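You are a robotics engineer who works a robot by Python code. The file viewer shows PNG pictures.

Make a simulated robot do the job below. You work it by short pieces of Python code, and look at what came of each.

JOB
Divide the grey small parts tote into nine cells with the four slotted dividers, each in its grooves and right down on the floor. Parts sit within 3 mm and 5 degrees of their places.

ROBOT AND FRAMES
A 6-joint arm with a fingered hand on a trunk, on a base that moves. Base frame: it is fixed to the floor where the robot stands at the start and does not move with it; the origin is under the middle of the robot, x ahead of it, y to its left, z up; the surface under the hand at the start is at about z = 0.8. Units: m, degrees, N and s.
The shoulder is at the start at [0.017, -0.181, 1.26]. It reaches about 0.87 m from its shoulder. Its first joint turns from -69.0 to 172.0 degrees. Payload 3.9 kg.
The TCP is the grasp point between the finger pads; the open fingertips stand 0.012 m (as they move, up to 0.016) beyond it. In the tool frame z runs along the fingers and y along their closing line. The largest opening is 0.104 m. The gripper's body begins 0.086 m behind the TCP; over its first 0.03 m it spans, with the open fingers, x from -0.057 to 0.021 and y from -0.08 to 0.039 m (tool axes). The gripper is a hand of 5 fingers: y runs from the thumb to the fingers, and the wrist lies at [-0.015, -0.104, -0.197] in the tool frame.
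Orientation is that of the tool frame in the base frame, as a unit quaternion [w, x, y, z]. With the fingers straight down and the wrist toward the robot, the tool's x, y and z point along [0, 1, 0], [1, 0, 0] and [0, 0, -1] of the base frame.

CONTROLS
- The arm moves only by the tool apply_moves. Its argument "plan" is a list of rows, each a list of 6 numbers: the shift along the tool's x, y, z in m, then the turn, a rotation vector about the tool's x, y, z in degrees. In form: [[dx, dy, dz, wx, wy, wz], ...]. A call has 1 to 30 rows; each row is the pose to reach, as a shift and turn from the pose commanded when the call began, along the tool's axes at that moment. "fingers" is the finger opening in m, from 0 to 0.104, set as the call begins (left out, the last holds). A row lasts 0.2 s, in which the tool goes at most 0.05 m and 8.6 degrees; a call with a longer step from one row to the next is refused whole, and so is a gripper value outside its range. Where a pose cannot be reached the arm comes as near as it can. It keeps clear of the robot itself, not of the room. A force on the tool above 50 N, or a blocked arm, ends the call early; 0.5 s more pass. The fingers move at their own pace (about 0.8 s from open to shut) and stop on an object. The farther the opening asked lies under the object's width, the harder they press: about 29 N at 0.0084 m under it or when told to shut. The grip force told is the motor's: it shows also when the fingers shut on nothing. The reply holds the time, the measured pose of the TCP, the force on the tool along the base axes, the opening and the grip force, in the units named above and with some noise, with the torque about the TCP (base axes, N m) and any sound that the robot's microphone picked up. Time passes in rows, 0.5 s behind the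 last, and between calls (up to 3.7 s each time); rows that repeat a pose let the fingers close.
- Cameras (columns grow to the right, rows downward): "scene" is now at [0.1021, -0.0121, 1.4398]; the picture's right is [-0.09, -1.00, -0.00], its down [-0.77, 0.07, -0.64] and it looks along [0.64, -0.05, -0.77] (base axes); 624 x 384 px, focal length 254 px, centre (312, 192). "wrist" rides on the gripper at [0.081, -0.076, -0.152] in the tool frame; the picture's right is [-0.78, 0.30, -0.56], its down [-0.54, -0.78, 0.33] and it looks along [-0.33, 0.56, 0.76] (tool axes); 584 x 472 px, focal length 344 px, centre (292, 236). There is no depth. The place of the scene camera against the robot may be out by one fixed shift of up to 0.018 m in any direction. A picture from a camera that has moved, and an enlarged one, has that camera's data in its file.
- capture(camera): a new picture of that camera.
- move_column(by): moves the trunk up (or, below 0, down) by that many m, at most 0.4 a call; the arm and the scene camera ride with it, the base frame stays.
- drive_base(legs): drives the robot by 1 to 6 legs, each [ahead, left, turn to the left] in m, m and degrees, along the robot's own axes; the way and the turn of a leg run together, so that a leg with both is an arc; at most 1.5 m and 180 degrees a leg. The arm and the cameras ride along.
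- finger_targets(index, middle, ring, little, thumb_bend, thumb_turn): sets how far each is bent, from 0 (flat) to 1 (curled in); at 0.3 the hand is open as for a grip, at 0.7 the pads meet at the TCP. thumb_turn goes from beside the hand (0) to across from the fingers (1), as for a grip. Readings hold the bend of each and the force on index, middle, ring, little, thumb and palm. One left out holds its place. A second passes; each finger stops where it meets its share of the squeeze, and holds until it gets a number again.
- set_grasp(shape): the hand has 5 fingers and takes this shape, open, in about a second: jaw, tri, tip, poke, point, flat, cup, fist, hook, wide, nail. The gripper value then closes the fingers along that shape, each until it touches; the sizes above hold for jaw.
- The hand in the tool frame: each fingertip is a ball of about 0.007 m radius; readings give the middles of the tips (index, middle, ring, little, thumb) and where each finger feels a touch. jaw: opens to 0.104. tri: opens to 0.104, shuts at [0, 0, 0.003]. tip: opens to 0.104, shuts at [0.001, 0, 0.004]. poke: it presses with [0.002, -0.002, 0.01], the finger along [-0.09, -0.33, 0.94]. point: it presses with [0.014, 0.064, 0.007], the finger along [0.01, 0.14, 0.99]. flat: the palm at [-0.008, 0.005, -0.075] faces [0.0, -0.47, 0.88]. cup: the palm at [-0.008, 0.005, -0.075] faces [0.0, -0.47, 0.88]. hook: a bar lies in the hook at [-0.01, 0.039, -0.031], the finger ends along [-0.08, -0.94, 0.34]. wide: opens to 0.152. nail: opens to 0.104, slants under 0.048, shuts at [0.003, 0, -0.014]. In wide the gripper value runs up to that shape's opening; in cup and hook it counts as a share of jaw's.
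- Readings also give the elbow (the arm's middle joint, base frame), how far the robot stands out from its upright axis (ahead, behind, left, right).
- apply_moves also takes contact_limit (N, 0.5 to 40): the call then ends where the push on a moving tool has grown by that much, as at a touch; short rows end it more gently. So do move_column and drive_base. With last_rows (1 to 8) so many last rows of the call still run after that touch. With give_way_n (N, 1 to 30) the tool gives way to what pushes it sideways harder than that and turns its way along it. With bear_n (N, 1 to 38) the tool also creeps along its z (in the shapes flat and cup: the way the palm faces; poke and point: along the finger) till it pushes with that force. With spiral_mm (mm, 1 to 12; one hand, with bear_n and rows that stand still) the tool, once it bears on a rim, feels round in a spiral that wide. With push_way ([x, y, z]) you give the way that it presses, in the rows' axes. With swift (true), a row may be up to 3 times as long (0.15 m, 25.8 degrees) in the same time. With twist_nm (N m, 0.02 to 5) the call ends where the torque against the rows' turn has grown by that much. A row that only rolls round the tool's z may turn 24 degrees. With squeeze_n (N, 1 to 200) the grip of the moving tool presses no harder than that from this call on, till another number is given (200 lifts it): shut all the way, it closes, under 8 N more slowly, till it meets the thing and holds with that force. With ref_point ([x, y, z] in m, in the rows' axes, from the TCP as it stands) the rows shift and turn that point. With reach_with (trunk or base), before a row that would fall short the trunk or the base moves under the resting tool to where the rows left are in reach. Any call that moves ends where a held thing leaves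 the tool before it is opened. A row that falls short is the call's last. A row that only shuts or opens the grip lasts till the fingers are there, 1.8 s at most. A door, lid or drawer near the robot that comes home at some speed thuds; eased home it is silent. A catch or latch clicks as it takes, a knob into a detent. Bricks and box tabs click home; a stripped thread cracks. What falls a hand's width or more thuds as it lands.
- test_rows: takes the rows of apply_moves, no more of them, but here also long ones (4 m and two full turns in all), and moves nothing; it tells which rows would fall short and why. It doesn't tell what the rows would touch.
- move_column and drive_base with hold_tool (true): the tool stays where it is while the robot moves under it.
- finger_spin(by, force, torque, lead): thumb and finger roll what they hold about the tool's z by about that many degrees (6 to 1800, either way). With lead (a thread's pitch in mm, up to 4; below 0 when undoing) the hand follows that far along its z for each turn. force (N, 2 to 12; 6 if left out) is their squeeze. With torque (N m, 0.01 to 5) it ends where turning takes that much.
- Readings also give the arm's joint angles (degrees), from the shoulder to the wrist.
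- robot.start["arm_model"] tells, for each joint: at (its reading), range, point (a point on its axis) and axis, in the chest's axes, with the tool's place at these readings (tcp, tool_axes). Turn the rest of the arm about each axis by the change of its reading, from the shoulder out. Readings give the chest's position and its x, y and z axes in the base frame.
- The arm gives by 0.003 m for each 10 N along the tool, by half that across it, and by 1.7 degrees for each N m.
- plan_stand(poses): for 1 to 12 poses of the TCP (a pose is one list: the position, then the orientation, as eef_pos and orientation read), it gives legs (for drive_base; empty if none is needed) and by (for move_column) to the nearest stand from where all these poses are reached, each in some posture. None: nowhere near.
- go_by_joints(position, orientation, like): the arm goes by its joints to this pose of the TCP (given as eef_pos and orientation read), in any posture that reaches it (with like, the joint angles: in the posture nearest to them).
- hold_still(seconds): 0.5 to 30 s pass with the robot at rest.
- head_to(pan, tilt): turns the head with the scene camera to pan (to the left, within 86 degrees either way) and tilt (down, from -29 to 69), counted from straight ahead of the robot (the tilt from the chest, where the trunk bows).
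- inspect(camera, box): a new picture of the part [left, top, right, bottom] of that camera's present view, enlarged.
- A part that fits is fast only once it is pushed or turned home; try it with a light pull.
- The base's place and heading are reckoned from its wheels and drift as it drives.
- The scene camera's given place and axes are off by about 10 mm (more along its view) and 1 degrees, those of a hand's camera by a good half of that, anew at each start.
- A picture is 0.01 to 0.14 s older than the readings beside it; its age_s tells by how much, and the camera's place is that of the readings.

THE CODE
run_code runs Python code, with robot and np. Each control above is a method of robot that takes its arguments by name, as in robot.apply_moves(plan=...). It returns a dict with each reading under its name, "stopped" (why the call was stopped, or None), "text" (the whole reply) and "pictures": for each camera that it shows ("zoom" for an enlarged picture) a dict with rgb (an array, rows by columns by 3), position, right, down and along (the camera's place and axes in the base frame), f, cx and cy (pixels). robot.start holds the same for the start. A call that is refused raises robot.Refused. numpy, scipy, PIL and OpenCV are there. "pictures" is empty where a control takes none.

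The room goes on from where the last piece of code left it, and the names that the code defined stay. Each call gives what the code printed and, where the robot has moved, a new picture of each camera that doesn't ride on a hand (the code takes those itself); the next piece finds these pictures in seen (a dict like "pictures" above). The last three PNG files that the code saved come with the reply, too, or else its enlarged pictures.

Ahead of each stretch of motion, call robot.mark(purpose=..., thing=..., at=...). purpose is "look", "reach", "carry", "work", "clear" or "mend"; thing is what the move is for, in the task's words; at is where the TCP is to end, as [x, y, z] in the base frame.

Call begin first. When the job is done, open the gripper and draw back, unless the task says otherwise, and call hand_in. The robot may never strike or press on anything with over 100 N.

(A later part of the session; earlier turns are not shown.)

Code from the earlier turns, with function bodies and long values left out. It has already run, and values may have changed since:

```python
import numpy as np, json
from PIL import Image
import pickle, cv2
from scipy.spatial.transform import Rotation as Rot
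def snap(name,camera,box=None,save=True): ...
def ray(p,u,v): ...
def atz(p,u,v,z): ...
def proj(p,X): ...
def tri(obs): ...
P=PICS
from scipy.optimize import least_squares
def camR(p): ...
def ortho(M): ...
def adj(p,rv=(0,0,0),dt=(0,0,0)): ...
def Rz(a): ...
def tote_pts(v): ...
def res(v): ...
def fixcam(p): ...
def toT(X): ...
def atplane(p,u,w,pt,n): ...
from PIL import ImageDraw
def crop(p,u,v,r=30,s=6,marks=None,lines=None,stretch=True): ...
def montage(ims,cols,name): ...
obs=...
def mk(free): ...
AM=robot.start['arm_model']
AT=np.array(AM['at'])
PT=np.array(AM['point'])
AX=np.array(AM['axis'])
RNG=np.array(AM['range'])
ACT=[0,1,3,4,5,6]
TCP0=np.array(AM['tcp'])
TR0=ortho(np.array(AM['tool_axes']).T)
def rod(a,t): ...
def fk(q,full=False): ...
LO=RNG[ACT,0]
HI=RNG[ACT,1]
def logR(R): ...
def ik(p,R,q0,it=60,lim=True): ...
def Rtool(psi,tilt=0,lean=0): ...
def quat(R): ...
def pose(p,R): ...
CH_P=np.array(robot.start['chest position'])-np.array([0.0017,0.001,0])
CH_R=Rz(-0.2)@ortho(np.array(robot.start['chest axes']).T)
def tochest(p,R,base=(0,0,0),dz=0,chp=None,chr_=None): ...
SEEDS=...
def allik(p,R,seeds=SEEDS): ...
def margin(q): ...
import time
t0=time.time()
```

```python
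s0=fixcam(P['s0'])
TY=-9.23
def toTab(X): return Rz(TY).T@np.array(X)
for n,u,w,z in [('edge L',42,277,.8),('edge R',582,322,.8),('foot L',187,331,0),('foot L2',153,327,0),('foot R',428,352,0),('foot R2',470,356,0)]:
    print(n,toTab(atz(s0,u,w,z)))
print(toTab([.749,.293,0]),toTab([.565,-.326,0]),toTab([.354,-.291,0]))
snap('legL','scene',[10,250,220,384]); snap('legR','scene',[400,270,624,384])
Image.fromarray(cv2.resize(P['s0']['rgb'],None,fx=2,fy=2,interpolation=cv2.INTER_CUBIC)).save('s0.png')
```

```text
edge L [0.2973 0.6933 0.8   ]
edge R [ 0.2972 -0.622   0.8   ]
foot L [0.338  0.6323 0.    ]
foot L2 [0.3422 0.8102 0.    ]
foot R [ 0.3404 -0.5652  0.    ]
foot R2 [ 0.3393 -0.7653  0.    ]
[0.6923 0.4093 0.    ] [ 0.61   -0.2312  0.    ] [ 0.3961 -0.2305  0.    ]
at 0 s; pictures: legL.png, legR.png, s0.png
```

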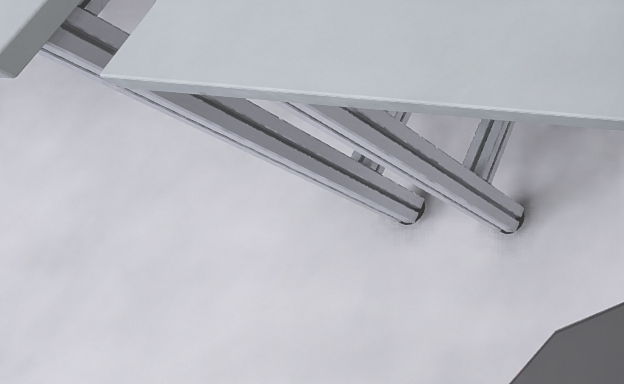

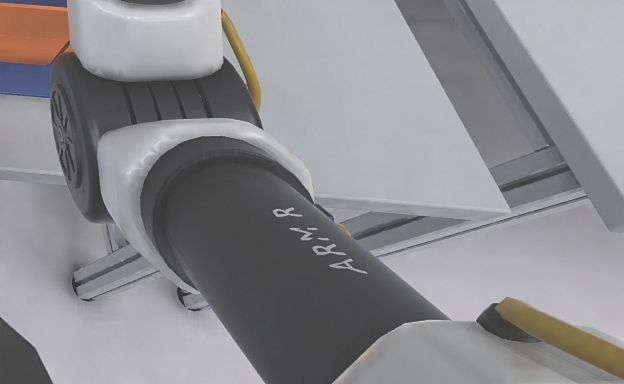

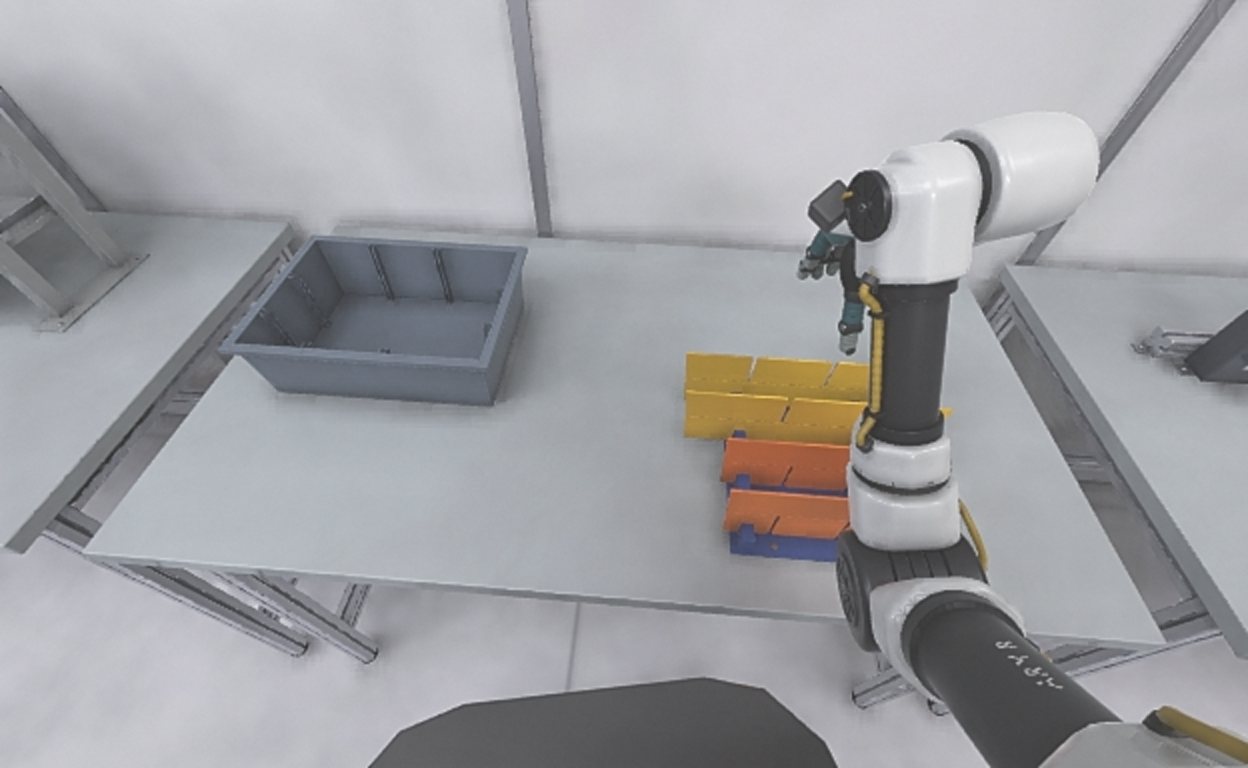

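```python
def rodb(a,t):
    K=np.array([[0,-a[2],a[1]],[a[2],0,-a[0]],[-a[1],a[0],0]]); return np.eye(3)+np.sin(t)[:,None,None]*K+(1-np.cos(t))[:,None,None]*(K@K)
def fkb(Q):
    N=len(Q);R=np.tile(np.eye(3),(N,1,1));t=np.zeros((N,3));pts=[];axs=[]
    for k,i in enumerate(ACT):
        pts.append(R@PT[i]+t);axs.append(R@AX[i])
        Ri=rodb(AX[i],np.radians(Q[:,k]-AT[i])); t=np.einsum('nij,nj->ni',R,PT[i]-Ri@PT[i])+t; R=R@Ri
    return R@TCP0+t,R@TR0,np.stack(pts,1),np.stack(axs,1)
def ikb(Pp,Rr,Q,it=25):
    Q=Q.copy()
    for _ in range(it):
        x,Rq,pts,axs=fkb(Q)
        e=np.c_[Pp-x,0.3*Rot.from_matrix(Rr@Rq.transpose(0,2,1)).as_rotvec()]
        J=np.concatenate([np.cross(axs,x[:,None]-pts),0.3*axs],2).transpose(0,2,1)
        dq=np.degrees(np.einsum('nji,nj->ni',J,np.linalg.solve(J@J.transpose(0,2,1)+1e-4*np.eye(6),e[...,None])[...,0]))
        m=np.abs(dq).max(1,keepdims=True); Q+=dq*np.minimum(1,25/np.maximum(m,1e-9))
    return Q,np.linalg.norm(e,axis=1)<3e-4,np.linalg.svd(J,compute_uv=False)[:,-1]
import itertools
def scan(xy,psi,tau,bases,zs=(0.895,1.025),seed=None,dz=0,chp=None,chr_=None):
    N=len(bases); B=Rot.from_euler('z',bases[:,2:3],degrees=True).as_matrix()
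    cp=np.c_[bases[:,:2],np.full(N,dz)]+B@(CH_P if chp is None else chp); cR=B@(CH_R if chr_ is None else chr_)
    Q=np.tile(np.array([30,15,90,0,-90,0.]) if seed is None else seed,(N,1)).astype(float)
    if seed is None:
        rel=(psi-bases[:,2]+180)%360-180; Q[:,3]=rel*0.5; Q[:,5]=-rel*0.8
    sc=np.full(N,1e9);Qs=[]
    for z in zs:
        Pp=np.einsum('nji,nj->ni',cR,np.array([xy[0],xy[1],z])-cp); Rr=cR.transpose(0,2,1)@Rtool(psi,tau)
        Q,ok,sv=ikb(Pp,Rr,Q,it=18); Qs.append(Q)
        m=np.minimum(np.minimum(Q-LO,HI-Q).min(1),sv*400)
        sc=np.minimum(sc,np.where(ok,m,-99))
    return sc,Qs
bt=np.array(list(itertools.product((0.04,0.08),np.arange(0,0.56,0.08),np.arange(-30,106,15))))
br=np.array(list(itertools.product((-0.12,-0.04,0.04,0.08),np.arange(-0.64,0.41,0.08),np.arange(-75,91,15))))
def best(name,xy,psi,taus,bases,**k):
    for tau in taus:
        sc,Qs=scan(xy,psi,tau,bases,**k); i=np.argmax(sc)
        print(name,psi,'tau',tau,'score %.0f'%sc[i],'n',(sc>5).sum(),bases[i],np.round(Qs[0][i]),np.round(Qs[1][i]))
t0=time.time()
best('far',(.723,.409),0,(-20,0,20),bt)
best('near',(.636,.409),0,(-20,0,20),bt)
best('near',(.636,.409),180,(-45,-30,0,30,45),bt)
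best('left',(.692,.486),90,(-30,-15,0,15,30),bt)
best('right',(.692,.373),90,(-30,-15,0,15,30),bt)
best('right',(.692,.373),-90,(-45,-30,0,30,45),bt)
best('Y2',(.54,-.231),180,(-45,-30,0,30,45),br,zs=(.895,.96))
best('O1',(.467,-.231),180,(-45,-30,0,30,45),br,zs=(.895,.96))
print(time.time()-t0)
```

```text
far 0 tau -20 score 23 n 32 [ 0.04  0.56 15.  ] [ 39.   0.  66. -26. -71.   9.] [ 48.   0.  75. -24. -88.   1.]
far 0 tau 0 score 25 n 44 [ 0.04  0.08 60.  ] [ 48.  11.  49. -22. -74.  55.] [ 56.  12.  59. -21. -90.  47.]
far 0 tau 20 score 30 n 46 [ 0.04  0.   75.  ] [ 32.  29.  65.  -2. -67.  73.] [ 41.  33.  76.   2. -85.  68.]
near 0 tau -20 score 16 n 19 [ 0.04  0.56 15.  ] [ 25.  -3.  91. -28. -80.   5.] [ 37.  -3.  99. -28. -99.  -4.]
near 0 tau 0 score 22 n 25 [ 0.04  0.   60.  ] [ 51.  -1.  45. -33. -76.  63.] [ 58.  -1.  55. -32. -92.  53.]
near 0 tau 20 score 26 n 37 [ 0.04  0.   60.  ] [ 38.   3.  67. -22. -69.  67.] [ 47.   3.  77. -20. -87.  60.]
near 180 tau -45 score 22 n 13 [ 0.08  0.   75.  ] [  34.   43.   60.   91.  -89. -137.] [  37.   51.   75.   97.  -93. -120.]
near 180 tau -30 score 16 n 9 [ 0.08  0.08 75.  ] [  24.   51.   73.   93.  -94. -122.] [  30.   61.   83.  103.  -99. -108.]
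near 180 tau 0 score 8 n 1 [ 0.08  0.24 75.  ] [   6.   66.   85.  102. -104. -105.] [   5.   87.   91.  123. -101. -100.]
near 180 tau 30 score -18 n 0 [ 0.08  0.32 75.  ] [  12.   56.   79.   86. -132.  -92.] [  13.   74.   89.  113. -133.  -77.]
near 180 tau 45 score -21 n 0 [ 0.08  0.24 90.  ] [  15.   57.   60.   81. -136.  -89.] [   5.   79.   75.  116. -135.  -73.]
left 90 tau -30 score 39 n 46 [ 0.08  0.   75.  ] [ 37.  20.  66.   8. -57. -32.] [ 45.  23.  77.  10. -76. -33.]
left 90 tau -15 score 33 n 48 [ 0.04  0.08 75.  ] [ 31.  37.  71.  38. -65. -32.] [ 40.  41.  81.  40. -82. -27.]
left 90 tau 0 score 27 n 39 [ 0.08  0.08 75.  ] [ 33.  38.  71.  50. -72. -28.] [ 41.  43.  80.  52. -88. -20.]
left 90 tau 15 score 22 n 22 [ 0.08  0.32 60.  ] [ 17.  53.  82.  84. -78. -32.] [ 23.  64.  91.  93. -84. -20.]
left 90 tau 30 score 17 n 10 [ 0.08  0.32 60.  ] [ 31.  48.  62.  87. -92. -36.] [ 34.  57.  75.  95. -98. -20.]
right 90 tau -30 score 36 n 46 [ 0.04  0.   60.  ] [ 37.  14.  71.  13. -61. -45.] [ 45.  16.  81.  13. -79. -43.]
right 90 tau -15 score 30 n 48 [ 0.04  0.   75.  ] [ 23.  42.  79.  42. -64. -28.] [ 32.  49.  88.  47. -80. -22.]
right 90 tau 0 score 29 n 36 [ 0.08  0.   75.  ] [ 25.  44.  79.  56. -71. -24.] [ 33.  51.  87.  60. -84. -15.]
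right 90 tau 15 score 24 n 21 [ 0.08  0.   75.  ] [ 35.  44.  61.  68. -78. -30.] [ 41.  50.  73.  70. -90. -18.]
right 90 tau 30 score 21 n 10 [ 0.08  0.24 60.  ] [ 24.  53.  65.  93. -90. -37.] [ 27.  64.  77. 104. -94. -22.]
right -90 tau -45 score -19 n 0 [ 0.08  0.56 60.  ] [  15.   56.   52.   34. -134.   96.] [  -9.   86.   75.   86. -134.  117.]
right -90 tau -30 score -19 n 0 [ 0.08  0.56 30.  ] [  56.   18.   28.  -23. -117.   87.] [  60.   20.   44.  -31. -134.   74.]
right -90 tau 0 score 5 n 1 [0.08 0.56 0.  ] [ 56. -14.  33. -45. -96. 101.] [  62.  -16.   45.  -47. -110.   89.]
right -90 tau 30 score 16 n 11 [ 0.04  0.56 15.  ] [ 31.  -1.  71. -45. -85. 113.] [ 41.  -1.  81. -45. -99.  99.]
right -90 tau 45 score 20 n 17 [ 0.04  0.56 15.  ] [ 23.  -2.  76. -52. -72. 126.] [ 32.  -3.  89. -49. -87. 109.]
Y2 180 tau -45 score 35 n 37 [ 0.08 -0.64 75.  ] [  17.   43.   89.   91.  -77. -121.] [  19.   48.   96.   95.  -78. -112.]
Y2 180 tau -30 score 26 n 24 [ 0.04 -0.56 75.  ] [  13.   53.   89.   97.  -86. -113.] [  15.   60.   95.  103.  -86. -107.]
Y2 180 tau 0 score 14 n 3 [ 0.04 -0.56 90.  ] [  6.  67.  82. 104. -96. -95.] [  4.  78.  86. 115. -94. -92.]
Y2 180 tau 30 score -1 n 0 [ 0.08 -0.32 75.  ] [  -4.   64.  103.  103. -116.  -74.] [  -7.   80.  108.  118. -108.  -73.]
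Y2 180 tau 45 score -6 n 0 [ 0.08 -0.4  90.  ] [  -5.   64.   88.  107. -121.  -66.] [ -12.   81.   94.  124. -113.  -66.]
O1 180 tau -45 score 36 n 44 [ 0.04 -0.64 75.  ] [  14.   41.   96.   88.  -75. -116.] [  16.   47.  103.   92.  -76. -107.]
O1 180 tau -30 score 26 n 25 [-0.04 -0.56 75.  ] [  15.   53.   87.   97.  -87. -114.] [  16.   60.   93.  103.  -87. -108.]
O1 180 tau 0 score 15 n 9 [-0.04 -0.56 90.  ] [  7.  67.  80. 103. -97. -96.] [  6.  77.  85. 114. -96. -93.]
O1 180 tau 30 score 6 n 1 [ 0.08 -0.32 75.  ] [ -10.   63.  117.  105. -109.  -63.] [-12.  84. 121. 121. -96. -64.]
O1 180 tau 45 score 2 n 0 [ 0.08 -0.4  90.  ] [  -9.   64.  102.  112. -113.  -55.] [ -15.   83.  108.  128. -102.  -57.]
3.8154776096343994
at 0 s; pictures: none, as the robot has not moved
```

```python
bb=np.array(list(itertools.product((0.02,0.06,0.10),np.arange(-0.15,0.36,0.05),np.arange(20,101,10))))
def scan2(xy,psi,tau,bases,zs,**k):
    sc,Qs=scan(xy,psi,tau,bases,zs,**k)
    for sd in ([-10,80,100,100,-90,-90],[10,60,100,0,-70,60],[-40,120,100,0,-20,100],[0,60,100,-90,70,150],[-45,135,85,0,70,30]):
        s2,Q2=scan(xy,psi,tau,bases,zs,seed=np.array(sd,float),**k); m=s2>sc+0.5
        sc=np.where(m,s2,sc); Qs=[np.where(m[:,None],b,a) for a,b in zip(Qs,Q2)]
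    return sc,Qs
RK=dict(Y1=(.61,-.231),Y2=(.54,-.231),O1=(.467,-.231),O2=(.396,-.231))
GV=dict(far=(.723,.409),near=(.636,.409),left=(.692,.486),right=(.692,.373))
tasks=[('Y1','far',0,0,(-20,0,20)),('Y2','near',0,180,(-45,-30,-15)),('Y2','far',180,0,(-45,-30,0)),('O2','left',0,90,(-30,-15,0)),('O1','right',180,90,(-45,-30,-15))]
RES={}
t0=time.time()
for d,g,a,b,taus in tasks:
    for tau in taus:
        s1,Q1=scan2(RK[d],a,tau,bb,(.895,.96)); s2,Q2=scan2(GV[g],b,tau,bb,(.895,1.025))
        RES[d,g,a,tau]=(s1,Q1,s2,Q2); sc=np.minimum(s1,s2); i=np.argmax(sc)
        print(d,g,a,b,tau,'joint best %.0f'%sc[i],bb[i],np.round(Q1[0][i]),np.round(Q2[0][i]),'n',(sc>5).sum())
print(time.time()-t0)
```

```text
Y1 far 0 0 -20 joint best -99 [ 0.02 -0.15 20.  ] [ 24.  -7.  90. -35. -82.   9.] [ 71. -31.   5. -49. -78.  67.] n 0
Y1 far 0 0 0 joint best -7 [ 0.02  0.35 20.  ] [-73. 104.  52.  37.  26.  90.] [ 48.  -9.  52. -22. -66.  27.] n 0
Y1 far 0 0 20 joint best 9 [ 0.02  0.3  20.  ] [ 14.  68.  47.  99. -57. -24.] [ 46.  -7.  56.  -5. -60.  31.] n 3
Y2 near 0 180 -45 joint best -99 [ 0.02 -0.15 20.  ] [ 15. -20.  89. -70. -76.   6.] [  83.  -21.   -5.   44.  -67. -150.] n 0
Y2 near 0 180 -30 joint best -99 [ 0.02 -0.15 20.  ] [ 14. -18.  98. -53. -80.   3.] [  83.  -22.   -2.   36.  -75. -138.] n 0
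Y2 near 0 180 -15 joint best -79 [  0.06   0.   100.  ] [-125.   41.  115.  -47.  -50.  186.] [ 19.  66.  23. -82.  98.  33.] n 0
Y2 far 180 0 -45 joint best -99 [ 0.02 -0.15 20.  ] [  40.   28.   44. -115.  124.   -3.] [ 69. -31.   6. -60. -95.  59.] n 0
Y2 far 180 0 -30 joint best -8 [ 0.1   0.25 30.  ] [  18.   71.   12. -118.  122.  -54.] [ 49. -18.  38. -58. -79.  39.] n 0
Y2 far 180 0 0 joint best 6 [ 0.06  0.15 30.  ] [-57. 107.  62. -47.  84.  -6.] [ 60. -16.  26. -37. -60.  53.] n 2
O2 left 0 90 -30 joint best -16 [  0.1   -0.15 100.  ] [-78. -27. 148. -49. -87.  75.] [ 40.  39.  46.  12. -47. -20.] n 0
O2 left 0 90 -15 joint best -32 [  0.1   -0.15 100.  ] [ -90.   44.  160. -192.  107.  -40.] [ 52.  42.  30.  30. -50. -32.] n 0
O2 left 0 90 0 joint best -62 [ 0.06  0.25 70.  ] [-116.   39.   82. -102.  -54.  224.] [  5.  63.  66. -88.  57. 129.] n 0
O1 right 180 90 -45 joint best -7 [ 0.06  0.1  20.  ] [   2.   66.   79.  114. -117. -176.] [ 40. -26.  58.  -5. -45. -78.] n 0
O1 right 180 90 -30 joint best 2 [ 0.06  0.15 20.  ] [-64. 109.  63. -27.  87. -35.] [  44.   -6.   55. -157.   59.   97.] n 0
O1 right 180 90 -15 joint best 10 [ 0.06  0.15 20.  ] [-56. 109.  70. -42.  82. -16.] [  56.   -4.   34. -150.   64.  100.] n 2
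18.242570161819458
at 0 s; pictures: none, as the robot has not moved
```

```python
L=[('d0a',50,49),('d0a',43,190),('d0a',258,66),('d0a',237,135),('d0a',497,82),('d0a',464,151),('d0a',50,165),('d0a',43,302),('d0a',365,189),('d0a',336,259),('d0c',402,220),('d0b',113,24),('d0b',92,155),('d0b',279,167),('d0b',306,111),('d0b',123,178),('d0b',99,301),('d0b',241,311),('d0b',266,258),('d0b',436,326)]
montage([crop(P[n],u,w,r=20,s=7,marks=[(u,w)],stretch=False) for n,u,w in L],5,'m.png')
snap('w0a','wrist',[50,180,245,338]);snap('w0b','wrist',[200,290,395,448+0]);snap('w0c','wrist',[200,314,395,472],save=False)
snap('f0','scene',[370,116,474,180],save=False)
```

```text
at 0 s; pictures: m.png, w0a.png, w0b.png
```

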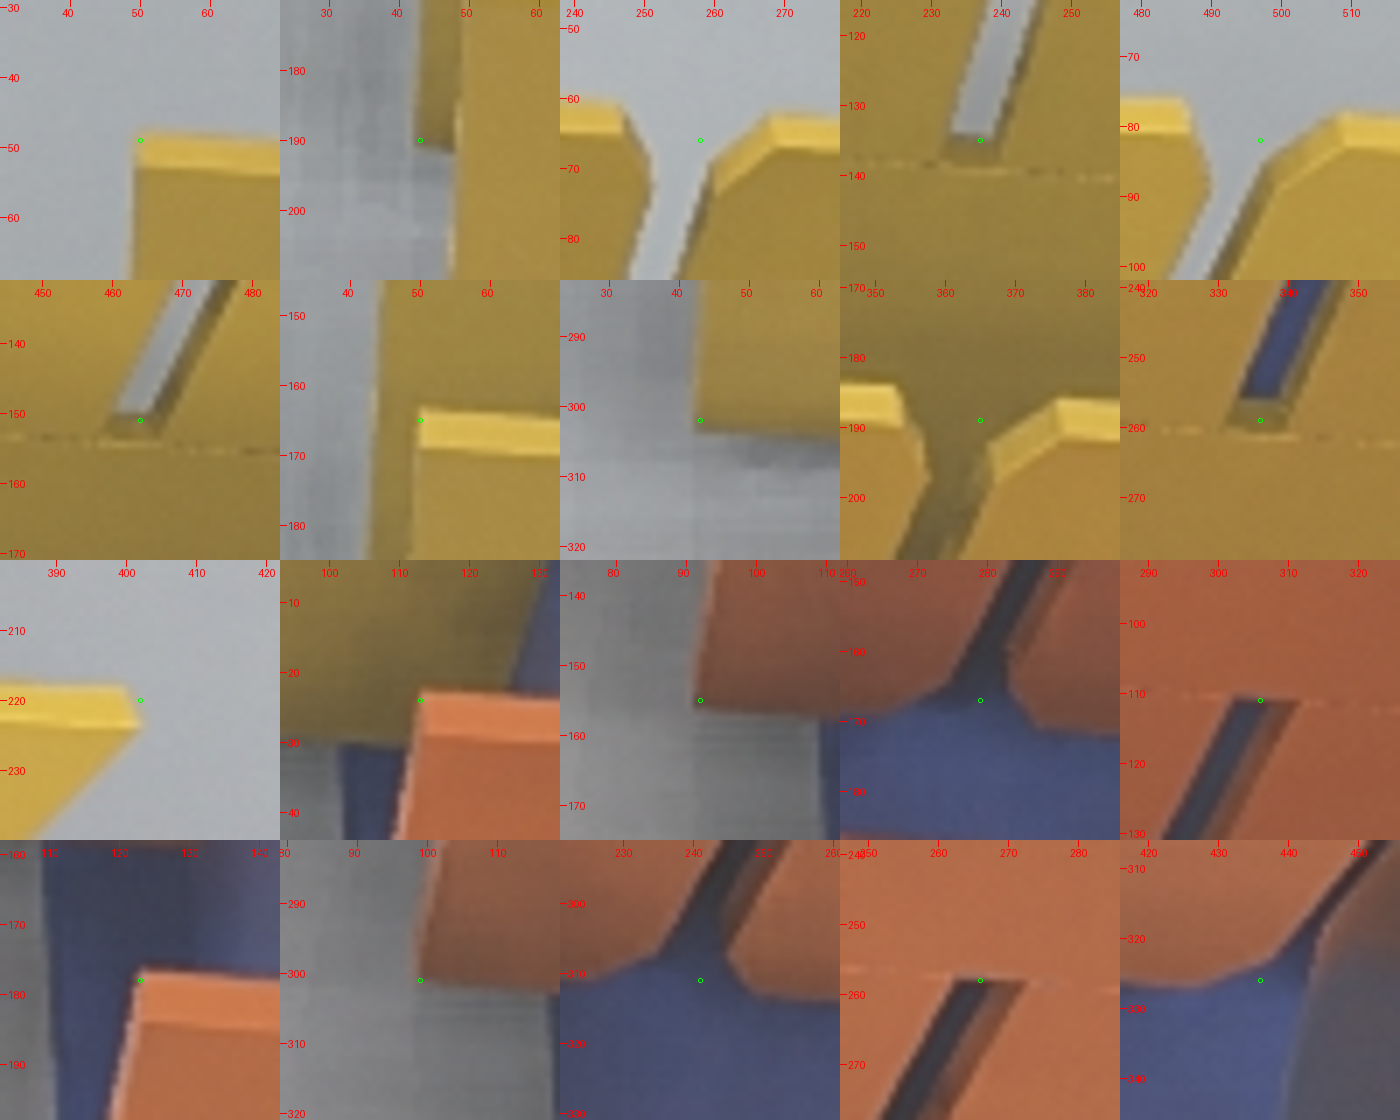

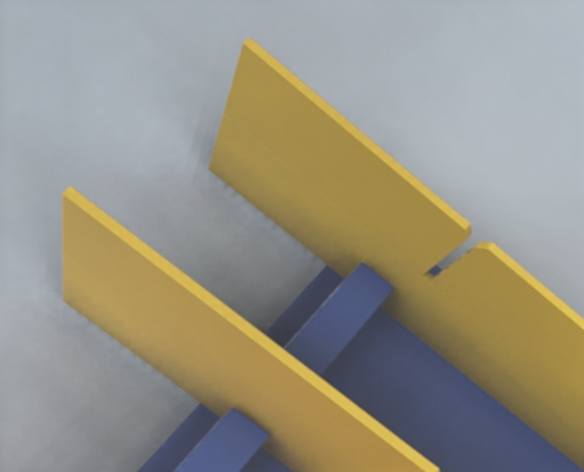

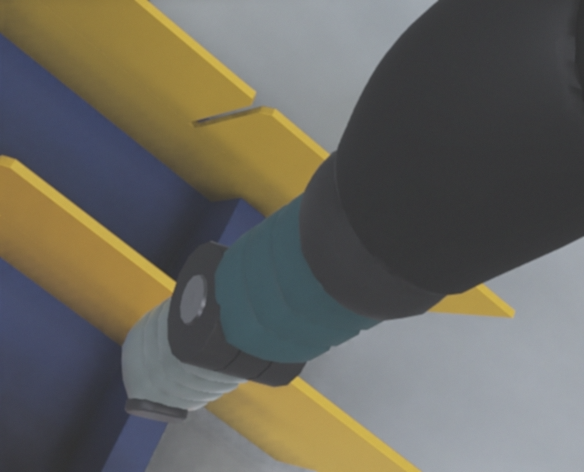

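```python
L=[('w0a',245,41),('w0a',209,168),('w0a',466,226),('w0a',490,246),('w0a',428,275),('w0a',66,190),('w0a',64,298),('w0b',252,96),('w0b',268,110),('w0b',195,125),('w0b',512,315),('w0c',512,440),('w0y',175,78),('w0y',187,123),('w0b',8,160)]
print(proj(P['w0c'],atz(P['w0z'],542,451,.91)))
L[11]=('w0c',*np.round(proj(P['w0c'],atz(P['w0z'],542,451,.91))))
montage([crop(P[n],u,w,r=20,s=7,marks=[(u,w)],stretch=False) for n,u,w in L],5,'m.png')
def tool2base(r):
    w,x,y,z=r['orientation']; return np.array(r['eef_pos']),Rot.from_quat([x,y,z,w]).as_matrix()
tp,tR=tool2base(robot.start)
tips=np.array(robot.start['fingertips'])@tR.T+tp
def overlay(p,pts=None,segs=None,s=2,col='lime',radii=None):
    im=Image.fromarray(p['rgb']); im=im.resize((im.width*s,im.height*s),Image.BICUBIC); d=ImageDraw.Draw(im)
    if pts is not None:
        for X in pts:
            u,w=proj(p,X)*s; rr=3 if radii is None else radii*p['f']*s/((X-p['position'])@p['along'])
            d.ellipse([u-rr,w-rr,u+rr,w+rr],outline=col)
    for a,b in (segs or []):
        if min((a-p['position'])@p['along'],(b-p['position'])@p['along'])<0.01: continue
        d.line([tuple(proj(p,a)*s),tuple(proj(p,b)*s)],fill=col)
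    return im
overlay(P['f0'],tips,radii=.007).save('o1.png'); overlay(P['w0'],tips,radii=.007).save('o2.png')
```

```text
[456.7828 431.3203]
at 0 s; pictures: m.png, o1.png, o2.png
```

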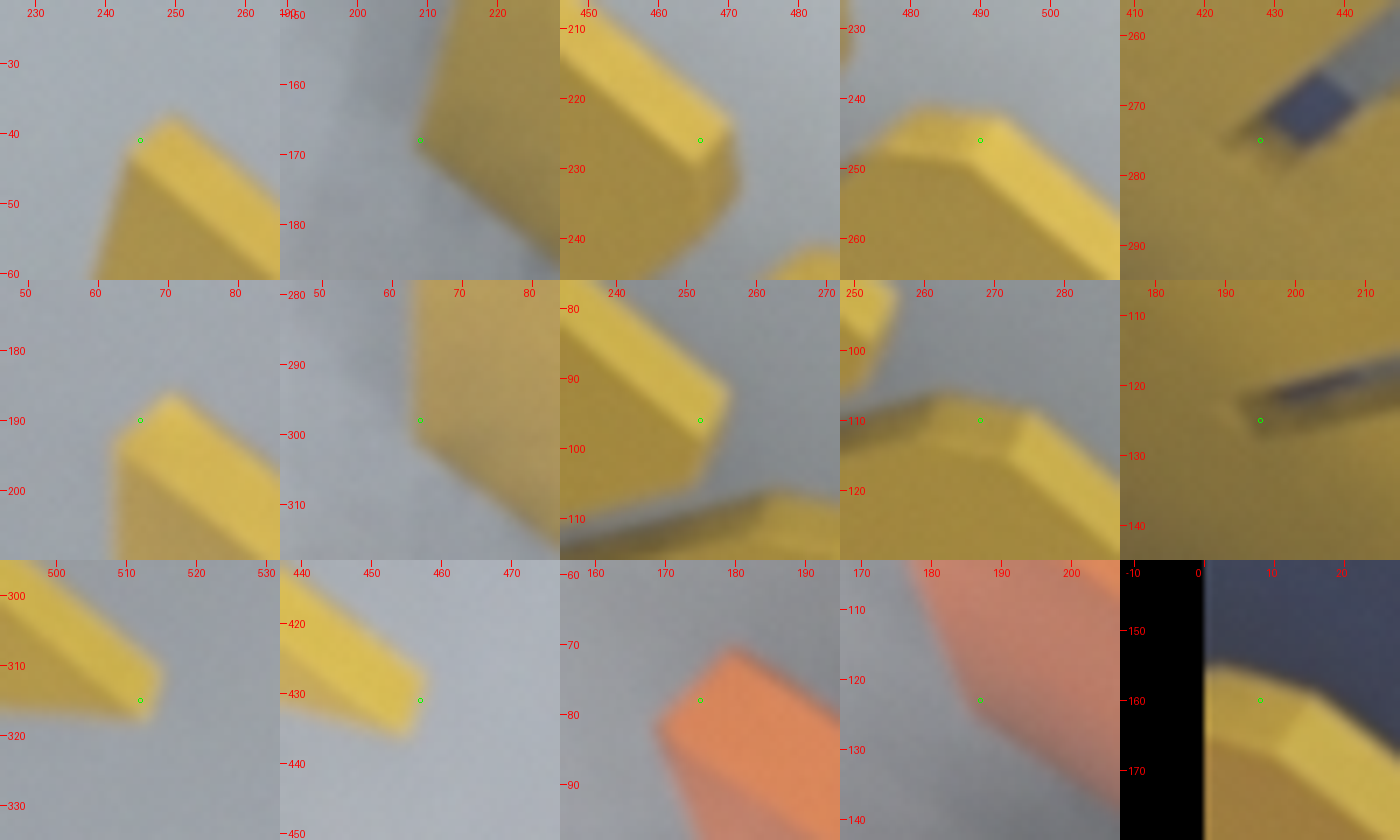

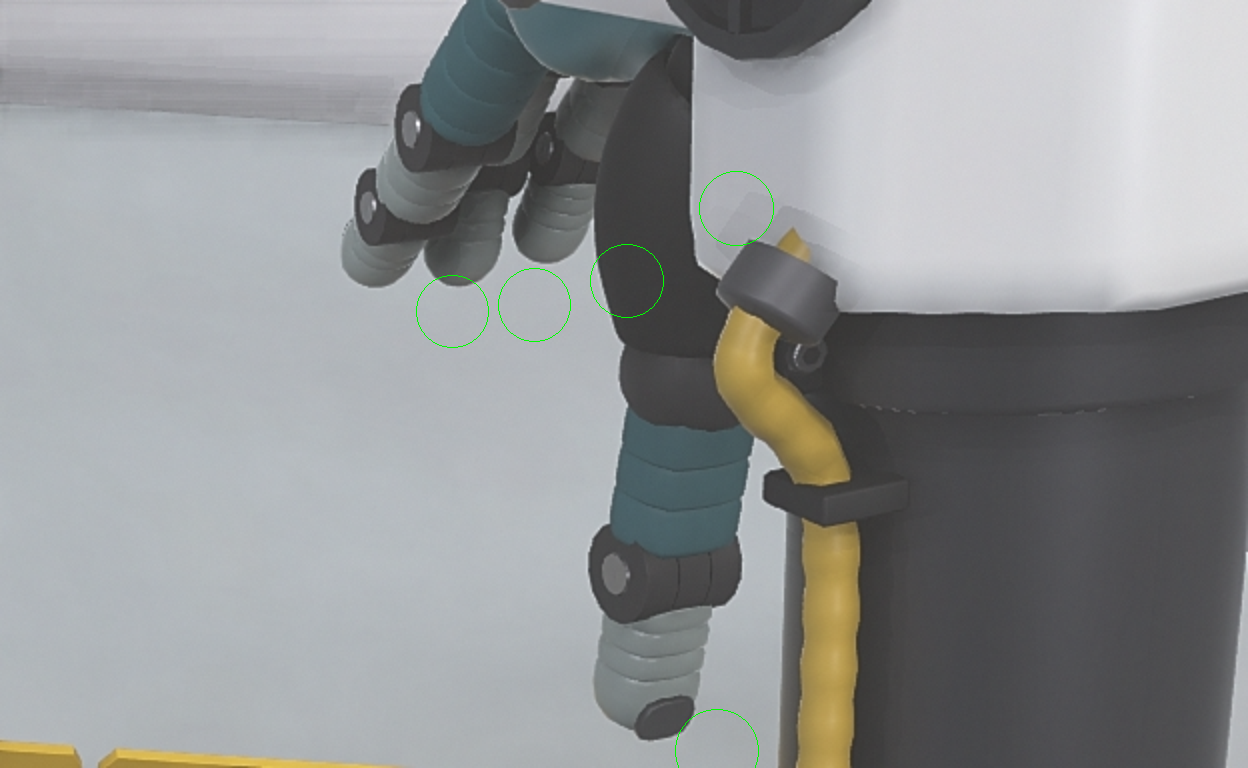

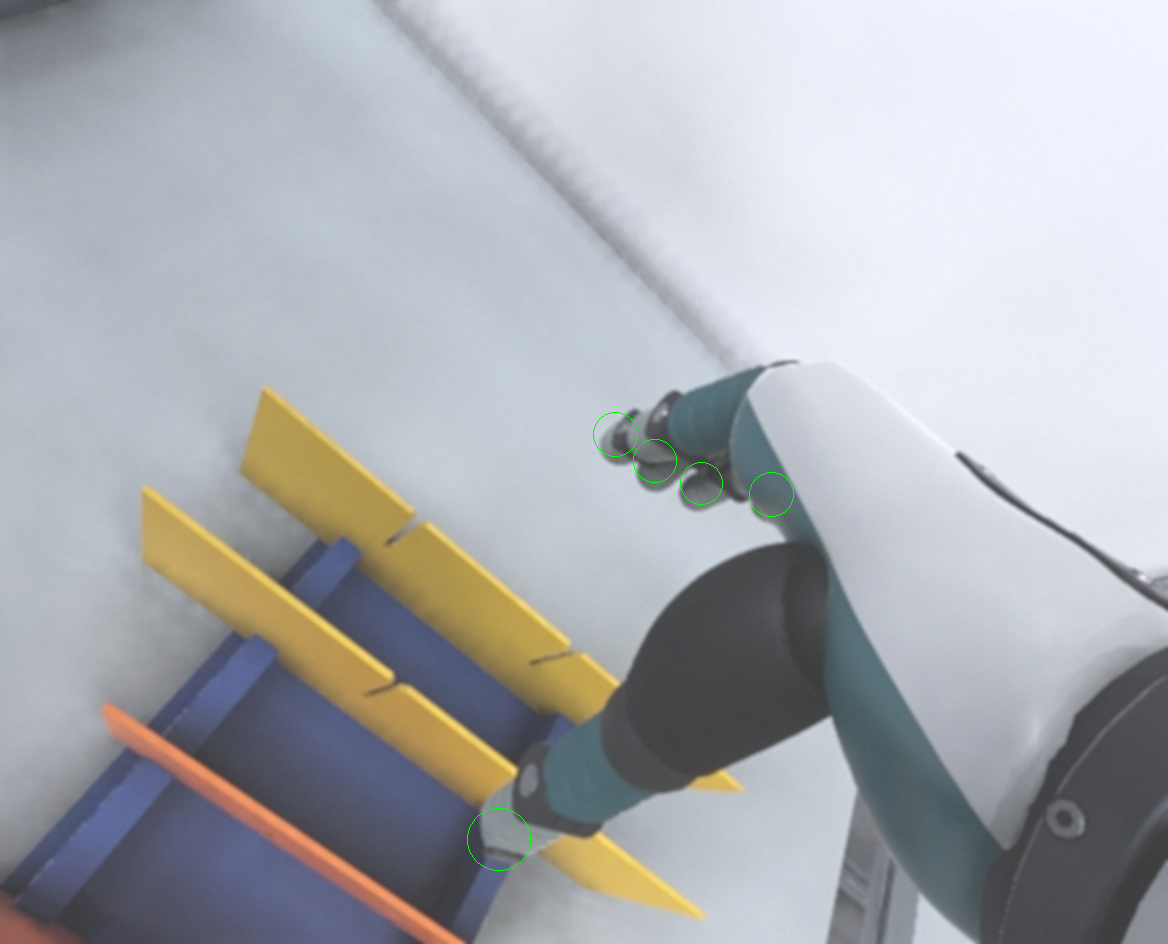

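```python
PAR={}
def par(n,val,sig,mean=None):
    val=np.atleast_1d(np.array(val,float)); PAR[n]=dict(v=val.copy(),m=val.copy() if mean is None else np.array(mean,float),s=np.broadcast_to(np.array(sig,float),val.shape).copy())
def Ex(rv): return cv2.Rodrigues(np.array(rv,float))[0]
def Rzr(a): c,s=np.cos(a),np.sin(a); return np.array([[c,-s,0],[s,c,0],[0,0,1.]])
D=np.radians
par('sc_rv',[0,0,0],D(1)); par('sc_dt',[0,0,0],[.008,.008,.012]); par('sc_sh',[0,0,0],.010)
par('wr_rv',[0,0,0],D(.6)); par('wr_dt',[0,0,0],[.004,.004,.006])
par('zt',[.8],.01)
# dividers: LY, LO (top lengths), taper, h, t, slot depth, chamfer half-width
par('dv',[.352,.249,.008,.105,.003,.053,.005],[.02,.02,.005,.02,.001,.01,.002])
par('sl',[.0767,-.0357,.0314,-.0562],.01)
# tote: W, L (inner top), H, flange, taper, wall, floor
par('tt',[.251,.353,.116,.014,.008,.004,.004],[.02,.02,.02,.005,.005,.001,.001])
par('tote',[.749,.293,D(-9.23)],[.1,.1,.2])
par('rack',[.008,D(-9.23)],[.004,.1])
for n,xy in dict(Y1=(.565,-.326),Y2=(.495,-.315),O1=(.424,-.303),O2=(.354,-.291)).items(): par(n,[*xy,0,0],[.1,.1,D(.3),D(1.0)])
META={}
def meta(name,cam,st,rd): 
    META[name]=dict(cam=cam,st=st,base=np.array(rd['robot x, y, heading']),tool=tool2base(rd),grp=None)
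for n in list(P): meta(n,'wrist' if n[0]=='w' else 'scene',0,robot.start)
def stand(x,m):
    if m['st']==0: return np.eye(3),np.zeros(3)
    s=x['st%d'%m['st']]; R=Rzr(s[2]); c=np.r_[STC[m['st']],0]
    return R,c-R@c+np.r_[s[:2],0]
STC={}
def cam(x,name,world=True):
    p=P[name]; m=META[name]
    if '_R' not in p: p['_R']=ortho(camR(p))
    R=p['_R']; t=np.array(p['position'])
    if m['cam']=='scene': t=t+R@x['sc_dt']+Rzr(D(m['base'][2]))@x['sc_sh']; R=R@Ex(x['sc_rv'])
    else: t=t+R@x['wr_dt']; R=R@Ex(x['wr_rv'])
    if world:
        SR,St=stand(x,m); R=SR@R; t=SR@t+St
    return dict(position=t,right=R[:,0],down=R[:,1],along=R[:,2],f=p['f'],cx=p['cx'],cy=p['cy'],rgb=p['rgb'])
def divpt(x,d,key):
    LY,LO,tp_,h,t,sd,ch=x['dv']; Ld=LY if d[0]=='Y' else LO; sl=x['sl']
    s=dict(Y1=(sl[0],sl[1]),Y2=(-sl[1],-sl[0]),O1=(sl[2],sl[3]),O2=(-sl[3],-sl[2]))[d]
    k,f=key[:-1],key[-1]; n=dict(n=-t/2,f=t/2,c=0)[f]; Y=d[0]=='Y'
    if k=='TL': return np.array([n,Ld/2,h])
    if k=='TR': return np.array([n,-Ld/2,h])
    if k=='BL': return np.array([n,Ld/2-tp_,0])
    if k=='BR': return np.array([n,-Ld/2+tp_,0])
    a=s[int(k[1])-1]
    if k[2]=='e': return np.array([n,a,h-sd if Y else sd])
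    return np.array([n,a+(ch if k[2]=='l' else -ch),h if Y else 0])
def totept(x,key):
    W,L,H,f,tp_,t,fl=x['tt']; k,c=key.split('_'); sx=1 if c[0]=='F' else -1; sy=1 if c[1]=='L' else -1
    o,z=dict(i=(0,H),o=(f,H),b=(t-tp_,0),f=(-tp_*(H-fl)/H,fl))[k]
    return np.array([sx*(W/2+o),sy*(L/2+o),z])
def locpt(x,obj,key):
    if not isinstance(key,str): return np.array(key(x) if callable(key) else key)
    return totept(x,key) if obj.startswith('tote') else divpt(x,obj[:2],key)
def objpose(x,obj,name=None):
    if obj.startswith('tote'): v=x[obj]; return Rzr(v[2]),np.array([v[0],v[1],x['zt'][0]])
    if obj in ('Y1','Y2','O1','O2'):
        v=x[obj]; return Rzr(x['rack'][1]+v[2])@Ex([0,v[3],0]),np.array([v[0],v[1],x['zt'][0]+x['rack'][0]])
    m=META[name]; SR,St=stand(x,m); t,R=m['tool']; R=SR@R; t=SR@t+St
    if obj=='tool': return R,t
    v=x[obj]; return R@HOLD[obj]@Ex(v[3:]),t+R@v[:3]
HOLD={}
OBS=[]  # (picture, object, key(s), uv, sigma)
def addp(pic,obj,sig,**kw):
    for k,uv in kw.items(): OBS.append((pic,obj,k,np.array(uv,float),sig))
def curx(): return {n:p['v'] for n,p in PAR.items()}
def resid(x,obs):
    cams={};poses={};out=[]
    for pic,obj,k,uv,sig in obs:
        if pic not in cams: cams[pic]=cam(x,pic)
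        if (obj,pic) not in poses: poses[obj,pic]=objpose(x,obj,pic)
        R,t=poses[obj,pic]; c=cams[pic]
        if isinstance(k,list):
            A=R@locpt(x,obj,k[0])+t-c['position']; B=R@locpt(x,obj,k[1])+t-c['position']; nn=np.cross(A,B)
            l=np.array([nn@c['right'],nn@c['down'],nn@c['along']]); l=l/np.hypot(l[0],l[1])
            out.append(((uv-[c['cx'],c['cy']])@l[:2]+l[2]*c['f'])/sig)
        else: out.append((proj(c,R@locpt(x,obj,k)+t)-uv)/sig)
    return out
EXTRA=[]
def solve(free=None,obs=None,verbose=True,loss='soft_l1'):
    obs=OBS if obs is None else obs; free=list(PAR) if free is None else free
    x0=curx(); sz=[len(PAR[n]['v']) for n in free]; sp=np.cumsum(sz)[:-1]
    M=np.concatenate([PAR[n]['m'] for n in free]); S=np.concatenate([PAR[n]['s'] for n in free])
    def un(z): x=dict(x0); x.update(zip(free,np.split(M+S*z,sp))); return x
    def f(z):
        x=un(z); r=np.concatenate(resid(x,obs)+[np.atleast_1d(e(x)) for e in EXTRA])
        if loss: r=np.sign(r)*np.sqrt(8*(np.sqrt(1+r*r/4)-1))
        return np.r_[r,z]
    z=(np.concatenate([PAR[n]['v'] for n in free])-M)/S; lam=1e-6
    r=f(z)
    for it in range(25):
        J=np.stack([(f(z+1e-5*e)-r)/1e-5 for e in np.eye(len(z))],1)
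        while True:
            dz=-np.linalg.solve(J.T@J+lam*np.diag(np.diag(J.T@J)),J.T@r); r2=f(z+dz)
            if r2@r2<=r@r or lam>1e3: break
            lam*=10
        z=z+dz; done=r@r-r2@r2<2e-3; r=r2; lam=max(lam/100,1e-12)
        if done: break
    x=un(z); C=np.linalg.inv(J.T@J); sd=np.split(np.sqrt(np.diag(C))*S,sp)
    for n,s_ in zip(free,sd): PAR[n]['v']=x[n]; PAR[n]['sd']=s_
    if verbose:
        print('chi2 %.1f'%(r@r),'n',len(r)-len(z),'it',it)
        for n in free: print(n,PAR[n]['v']*1000,'+-',np.round(PAR[n]['sd']*1000,1))
        for o,e in zip(obs,resid(x,obs)):
            if np.abs(e).max()>2.5: print('  big',o[0],o[1],o[2],np.round(e*o[4],1))
    return x
addp('d0a','Y1',.5,TLn=(49.3,52.7),TLf=(49.3,48.3),BLn=(42.3,191),S1en=(235.5,138.5),S1ln=(247,65.2),S1rn=(268.5,66.6),S2en=(462.5,153.7),S2ln=(487,81.3),S2rn=(509,82.8))
addp('d0a','Y2',.5,TLn=(49.7,168.6),TLf=(49.7,163.2),BLn=(42.2,303.5),S1en=(335.3,261),S1ln=(354,190),S1rn=(376.5,191.5))
addp('d0c','Y2',.5,TRn=(402,224.2),TRf=(399.8,218))
addp('d0b','O1',.5,TLn=(112,28.6),TLf=(113,22.5),BLn=(91,156),S1en=(306.8,110.8),S1rn=(287,171))
addp('d0b','O2',.5,TLn=(121.5,183.2),TLf=(122.7,176.2),BLn=(98,301.3),S1en=(267.5,258),S1rn=(248,313),S2ln=(427,326.7))
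addp('w0a','Y1',.7,TLn=(243.2,42.7),TLf=(249.7,37.2),BLn=(208,169),S1ln=(465.5,230),S1lf=(470.7,223.3),S1rn=(488,249.7),S1rf=(493.5,242.7),S1en=(425.5,279))
addp('w0a','Y2',.7,TLn=(62,192.7),TLf=(69.5,185.7),BLn=(63,300.5))
addp('w0b','Y1',.7,S2ln=(252.3,99),S2lf=(256.3,91.5),S2rn=(272,116),S2rf=(275.7,108.5),S2en=(193,125),TRn=(513,318.5),TRf=(515.7,311))
addp('w0b','Y2',.7,S1rn=(10.5,167.3),S1rf=(16,159))
addp('w0c','Y2',.7,TRn=(455.5,437),TRf=(458.3,427.3))
addp('w0y','O1',.9,TLn=(168.3,81.5),TLf=(179.7,70.3),BLn=(186.5,125.5))
for (n,u,w,_),k in zip(obs,['i_FL','i_FR','i_NL','i_NR','o_FL','o_FR','o_NL','o_NR','b_NL','b_NR','b_FR','f_FL']): OBS.append((n,'tote',k,np.array([u,w],float),.5))
FT=np.array(robot.start['fingertips'])
for i,uv in {0:(188,126.5),1:(230,125),2:(274,114),4:(318.5,342)}.items(): OBS.append(('f0','tool',tuple(FT[i]),np.array(uv),2.5))
for i,uv in {0:(310,221.5),1:(327.5,234.5),2:(350,245),4:(255.5,414)}.items(): OBS.append(('w0','tool',tuple(FT[i]),np.array(uv),2.5))
t0=time.time(); x=solve(); print(time.time()-t0)
```

```text
chi2 57.8 n 146 it 20
sc_rv [ 4.2156 20.1244  0.424 ] +- [1.  3.6 4.3]
sc_dt [1.9099 5.0845 5.1278] +- [6.4 6.3 8.1]
sc_sh [-3.9215 -2.2262 -7.6228] +- [7.  6.6 7.2]
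wr_rv [ 8.1415 -6.1601  0.9588] +- [3.6 2.7 4.3]
wr_dt [  0.3504  -1.486  -11.9875] +- [0.8 1.1 1.8]
zt [793.8713] +- [5.]
dv [345.2055 245.1983   7.7855 104.3849   3.0247  52.3905   4.9764] +- [3.6 2.6 0.2 1.2 0.1 0.6 0.1]
sl [ 75.4811 -35.126   30.3554 -55.3882] +- [0.8 0.4 0.4 0.6]
tt [247.3156 348.5755 114.7315  14.0597   7.7729   3.4258   4.084 ] +- [2.7 3.9 1.3 0.2 0.7 0.7 0.7]
tote [ 739.2639  276.9221 -174.0391] +- [5.9 5.1 5.6]
rack [   7.3392 -175.0527] +- [3.7 6.2]
Y1 [ 548.2998 -330.0066   -0.2931   -1.5122] +- [2.1 1.6 2.8 4. ]
Y2 [ 478.9001 -317.5923   -0.562    -0.0123] +- [1.6 1.4 2.8 3.6]
O1 [ 409.6294 -305.5876   -0.0224    0.1076] +- [1.3 1.5 3.3 3. ]
O2 [ 340.3315 -293.0194    0.8333    2.3053] +- [1.4 1.6 3.1 3.2]
4.104584217071533
at 0 s; pictures: none, as the robot has not moved
```

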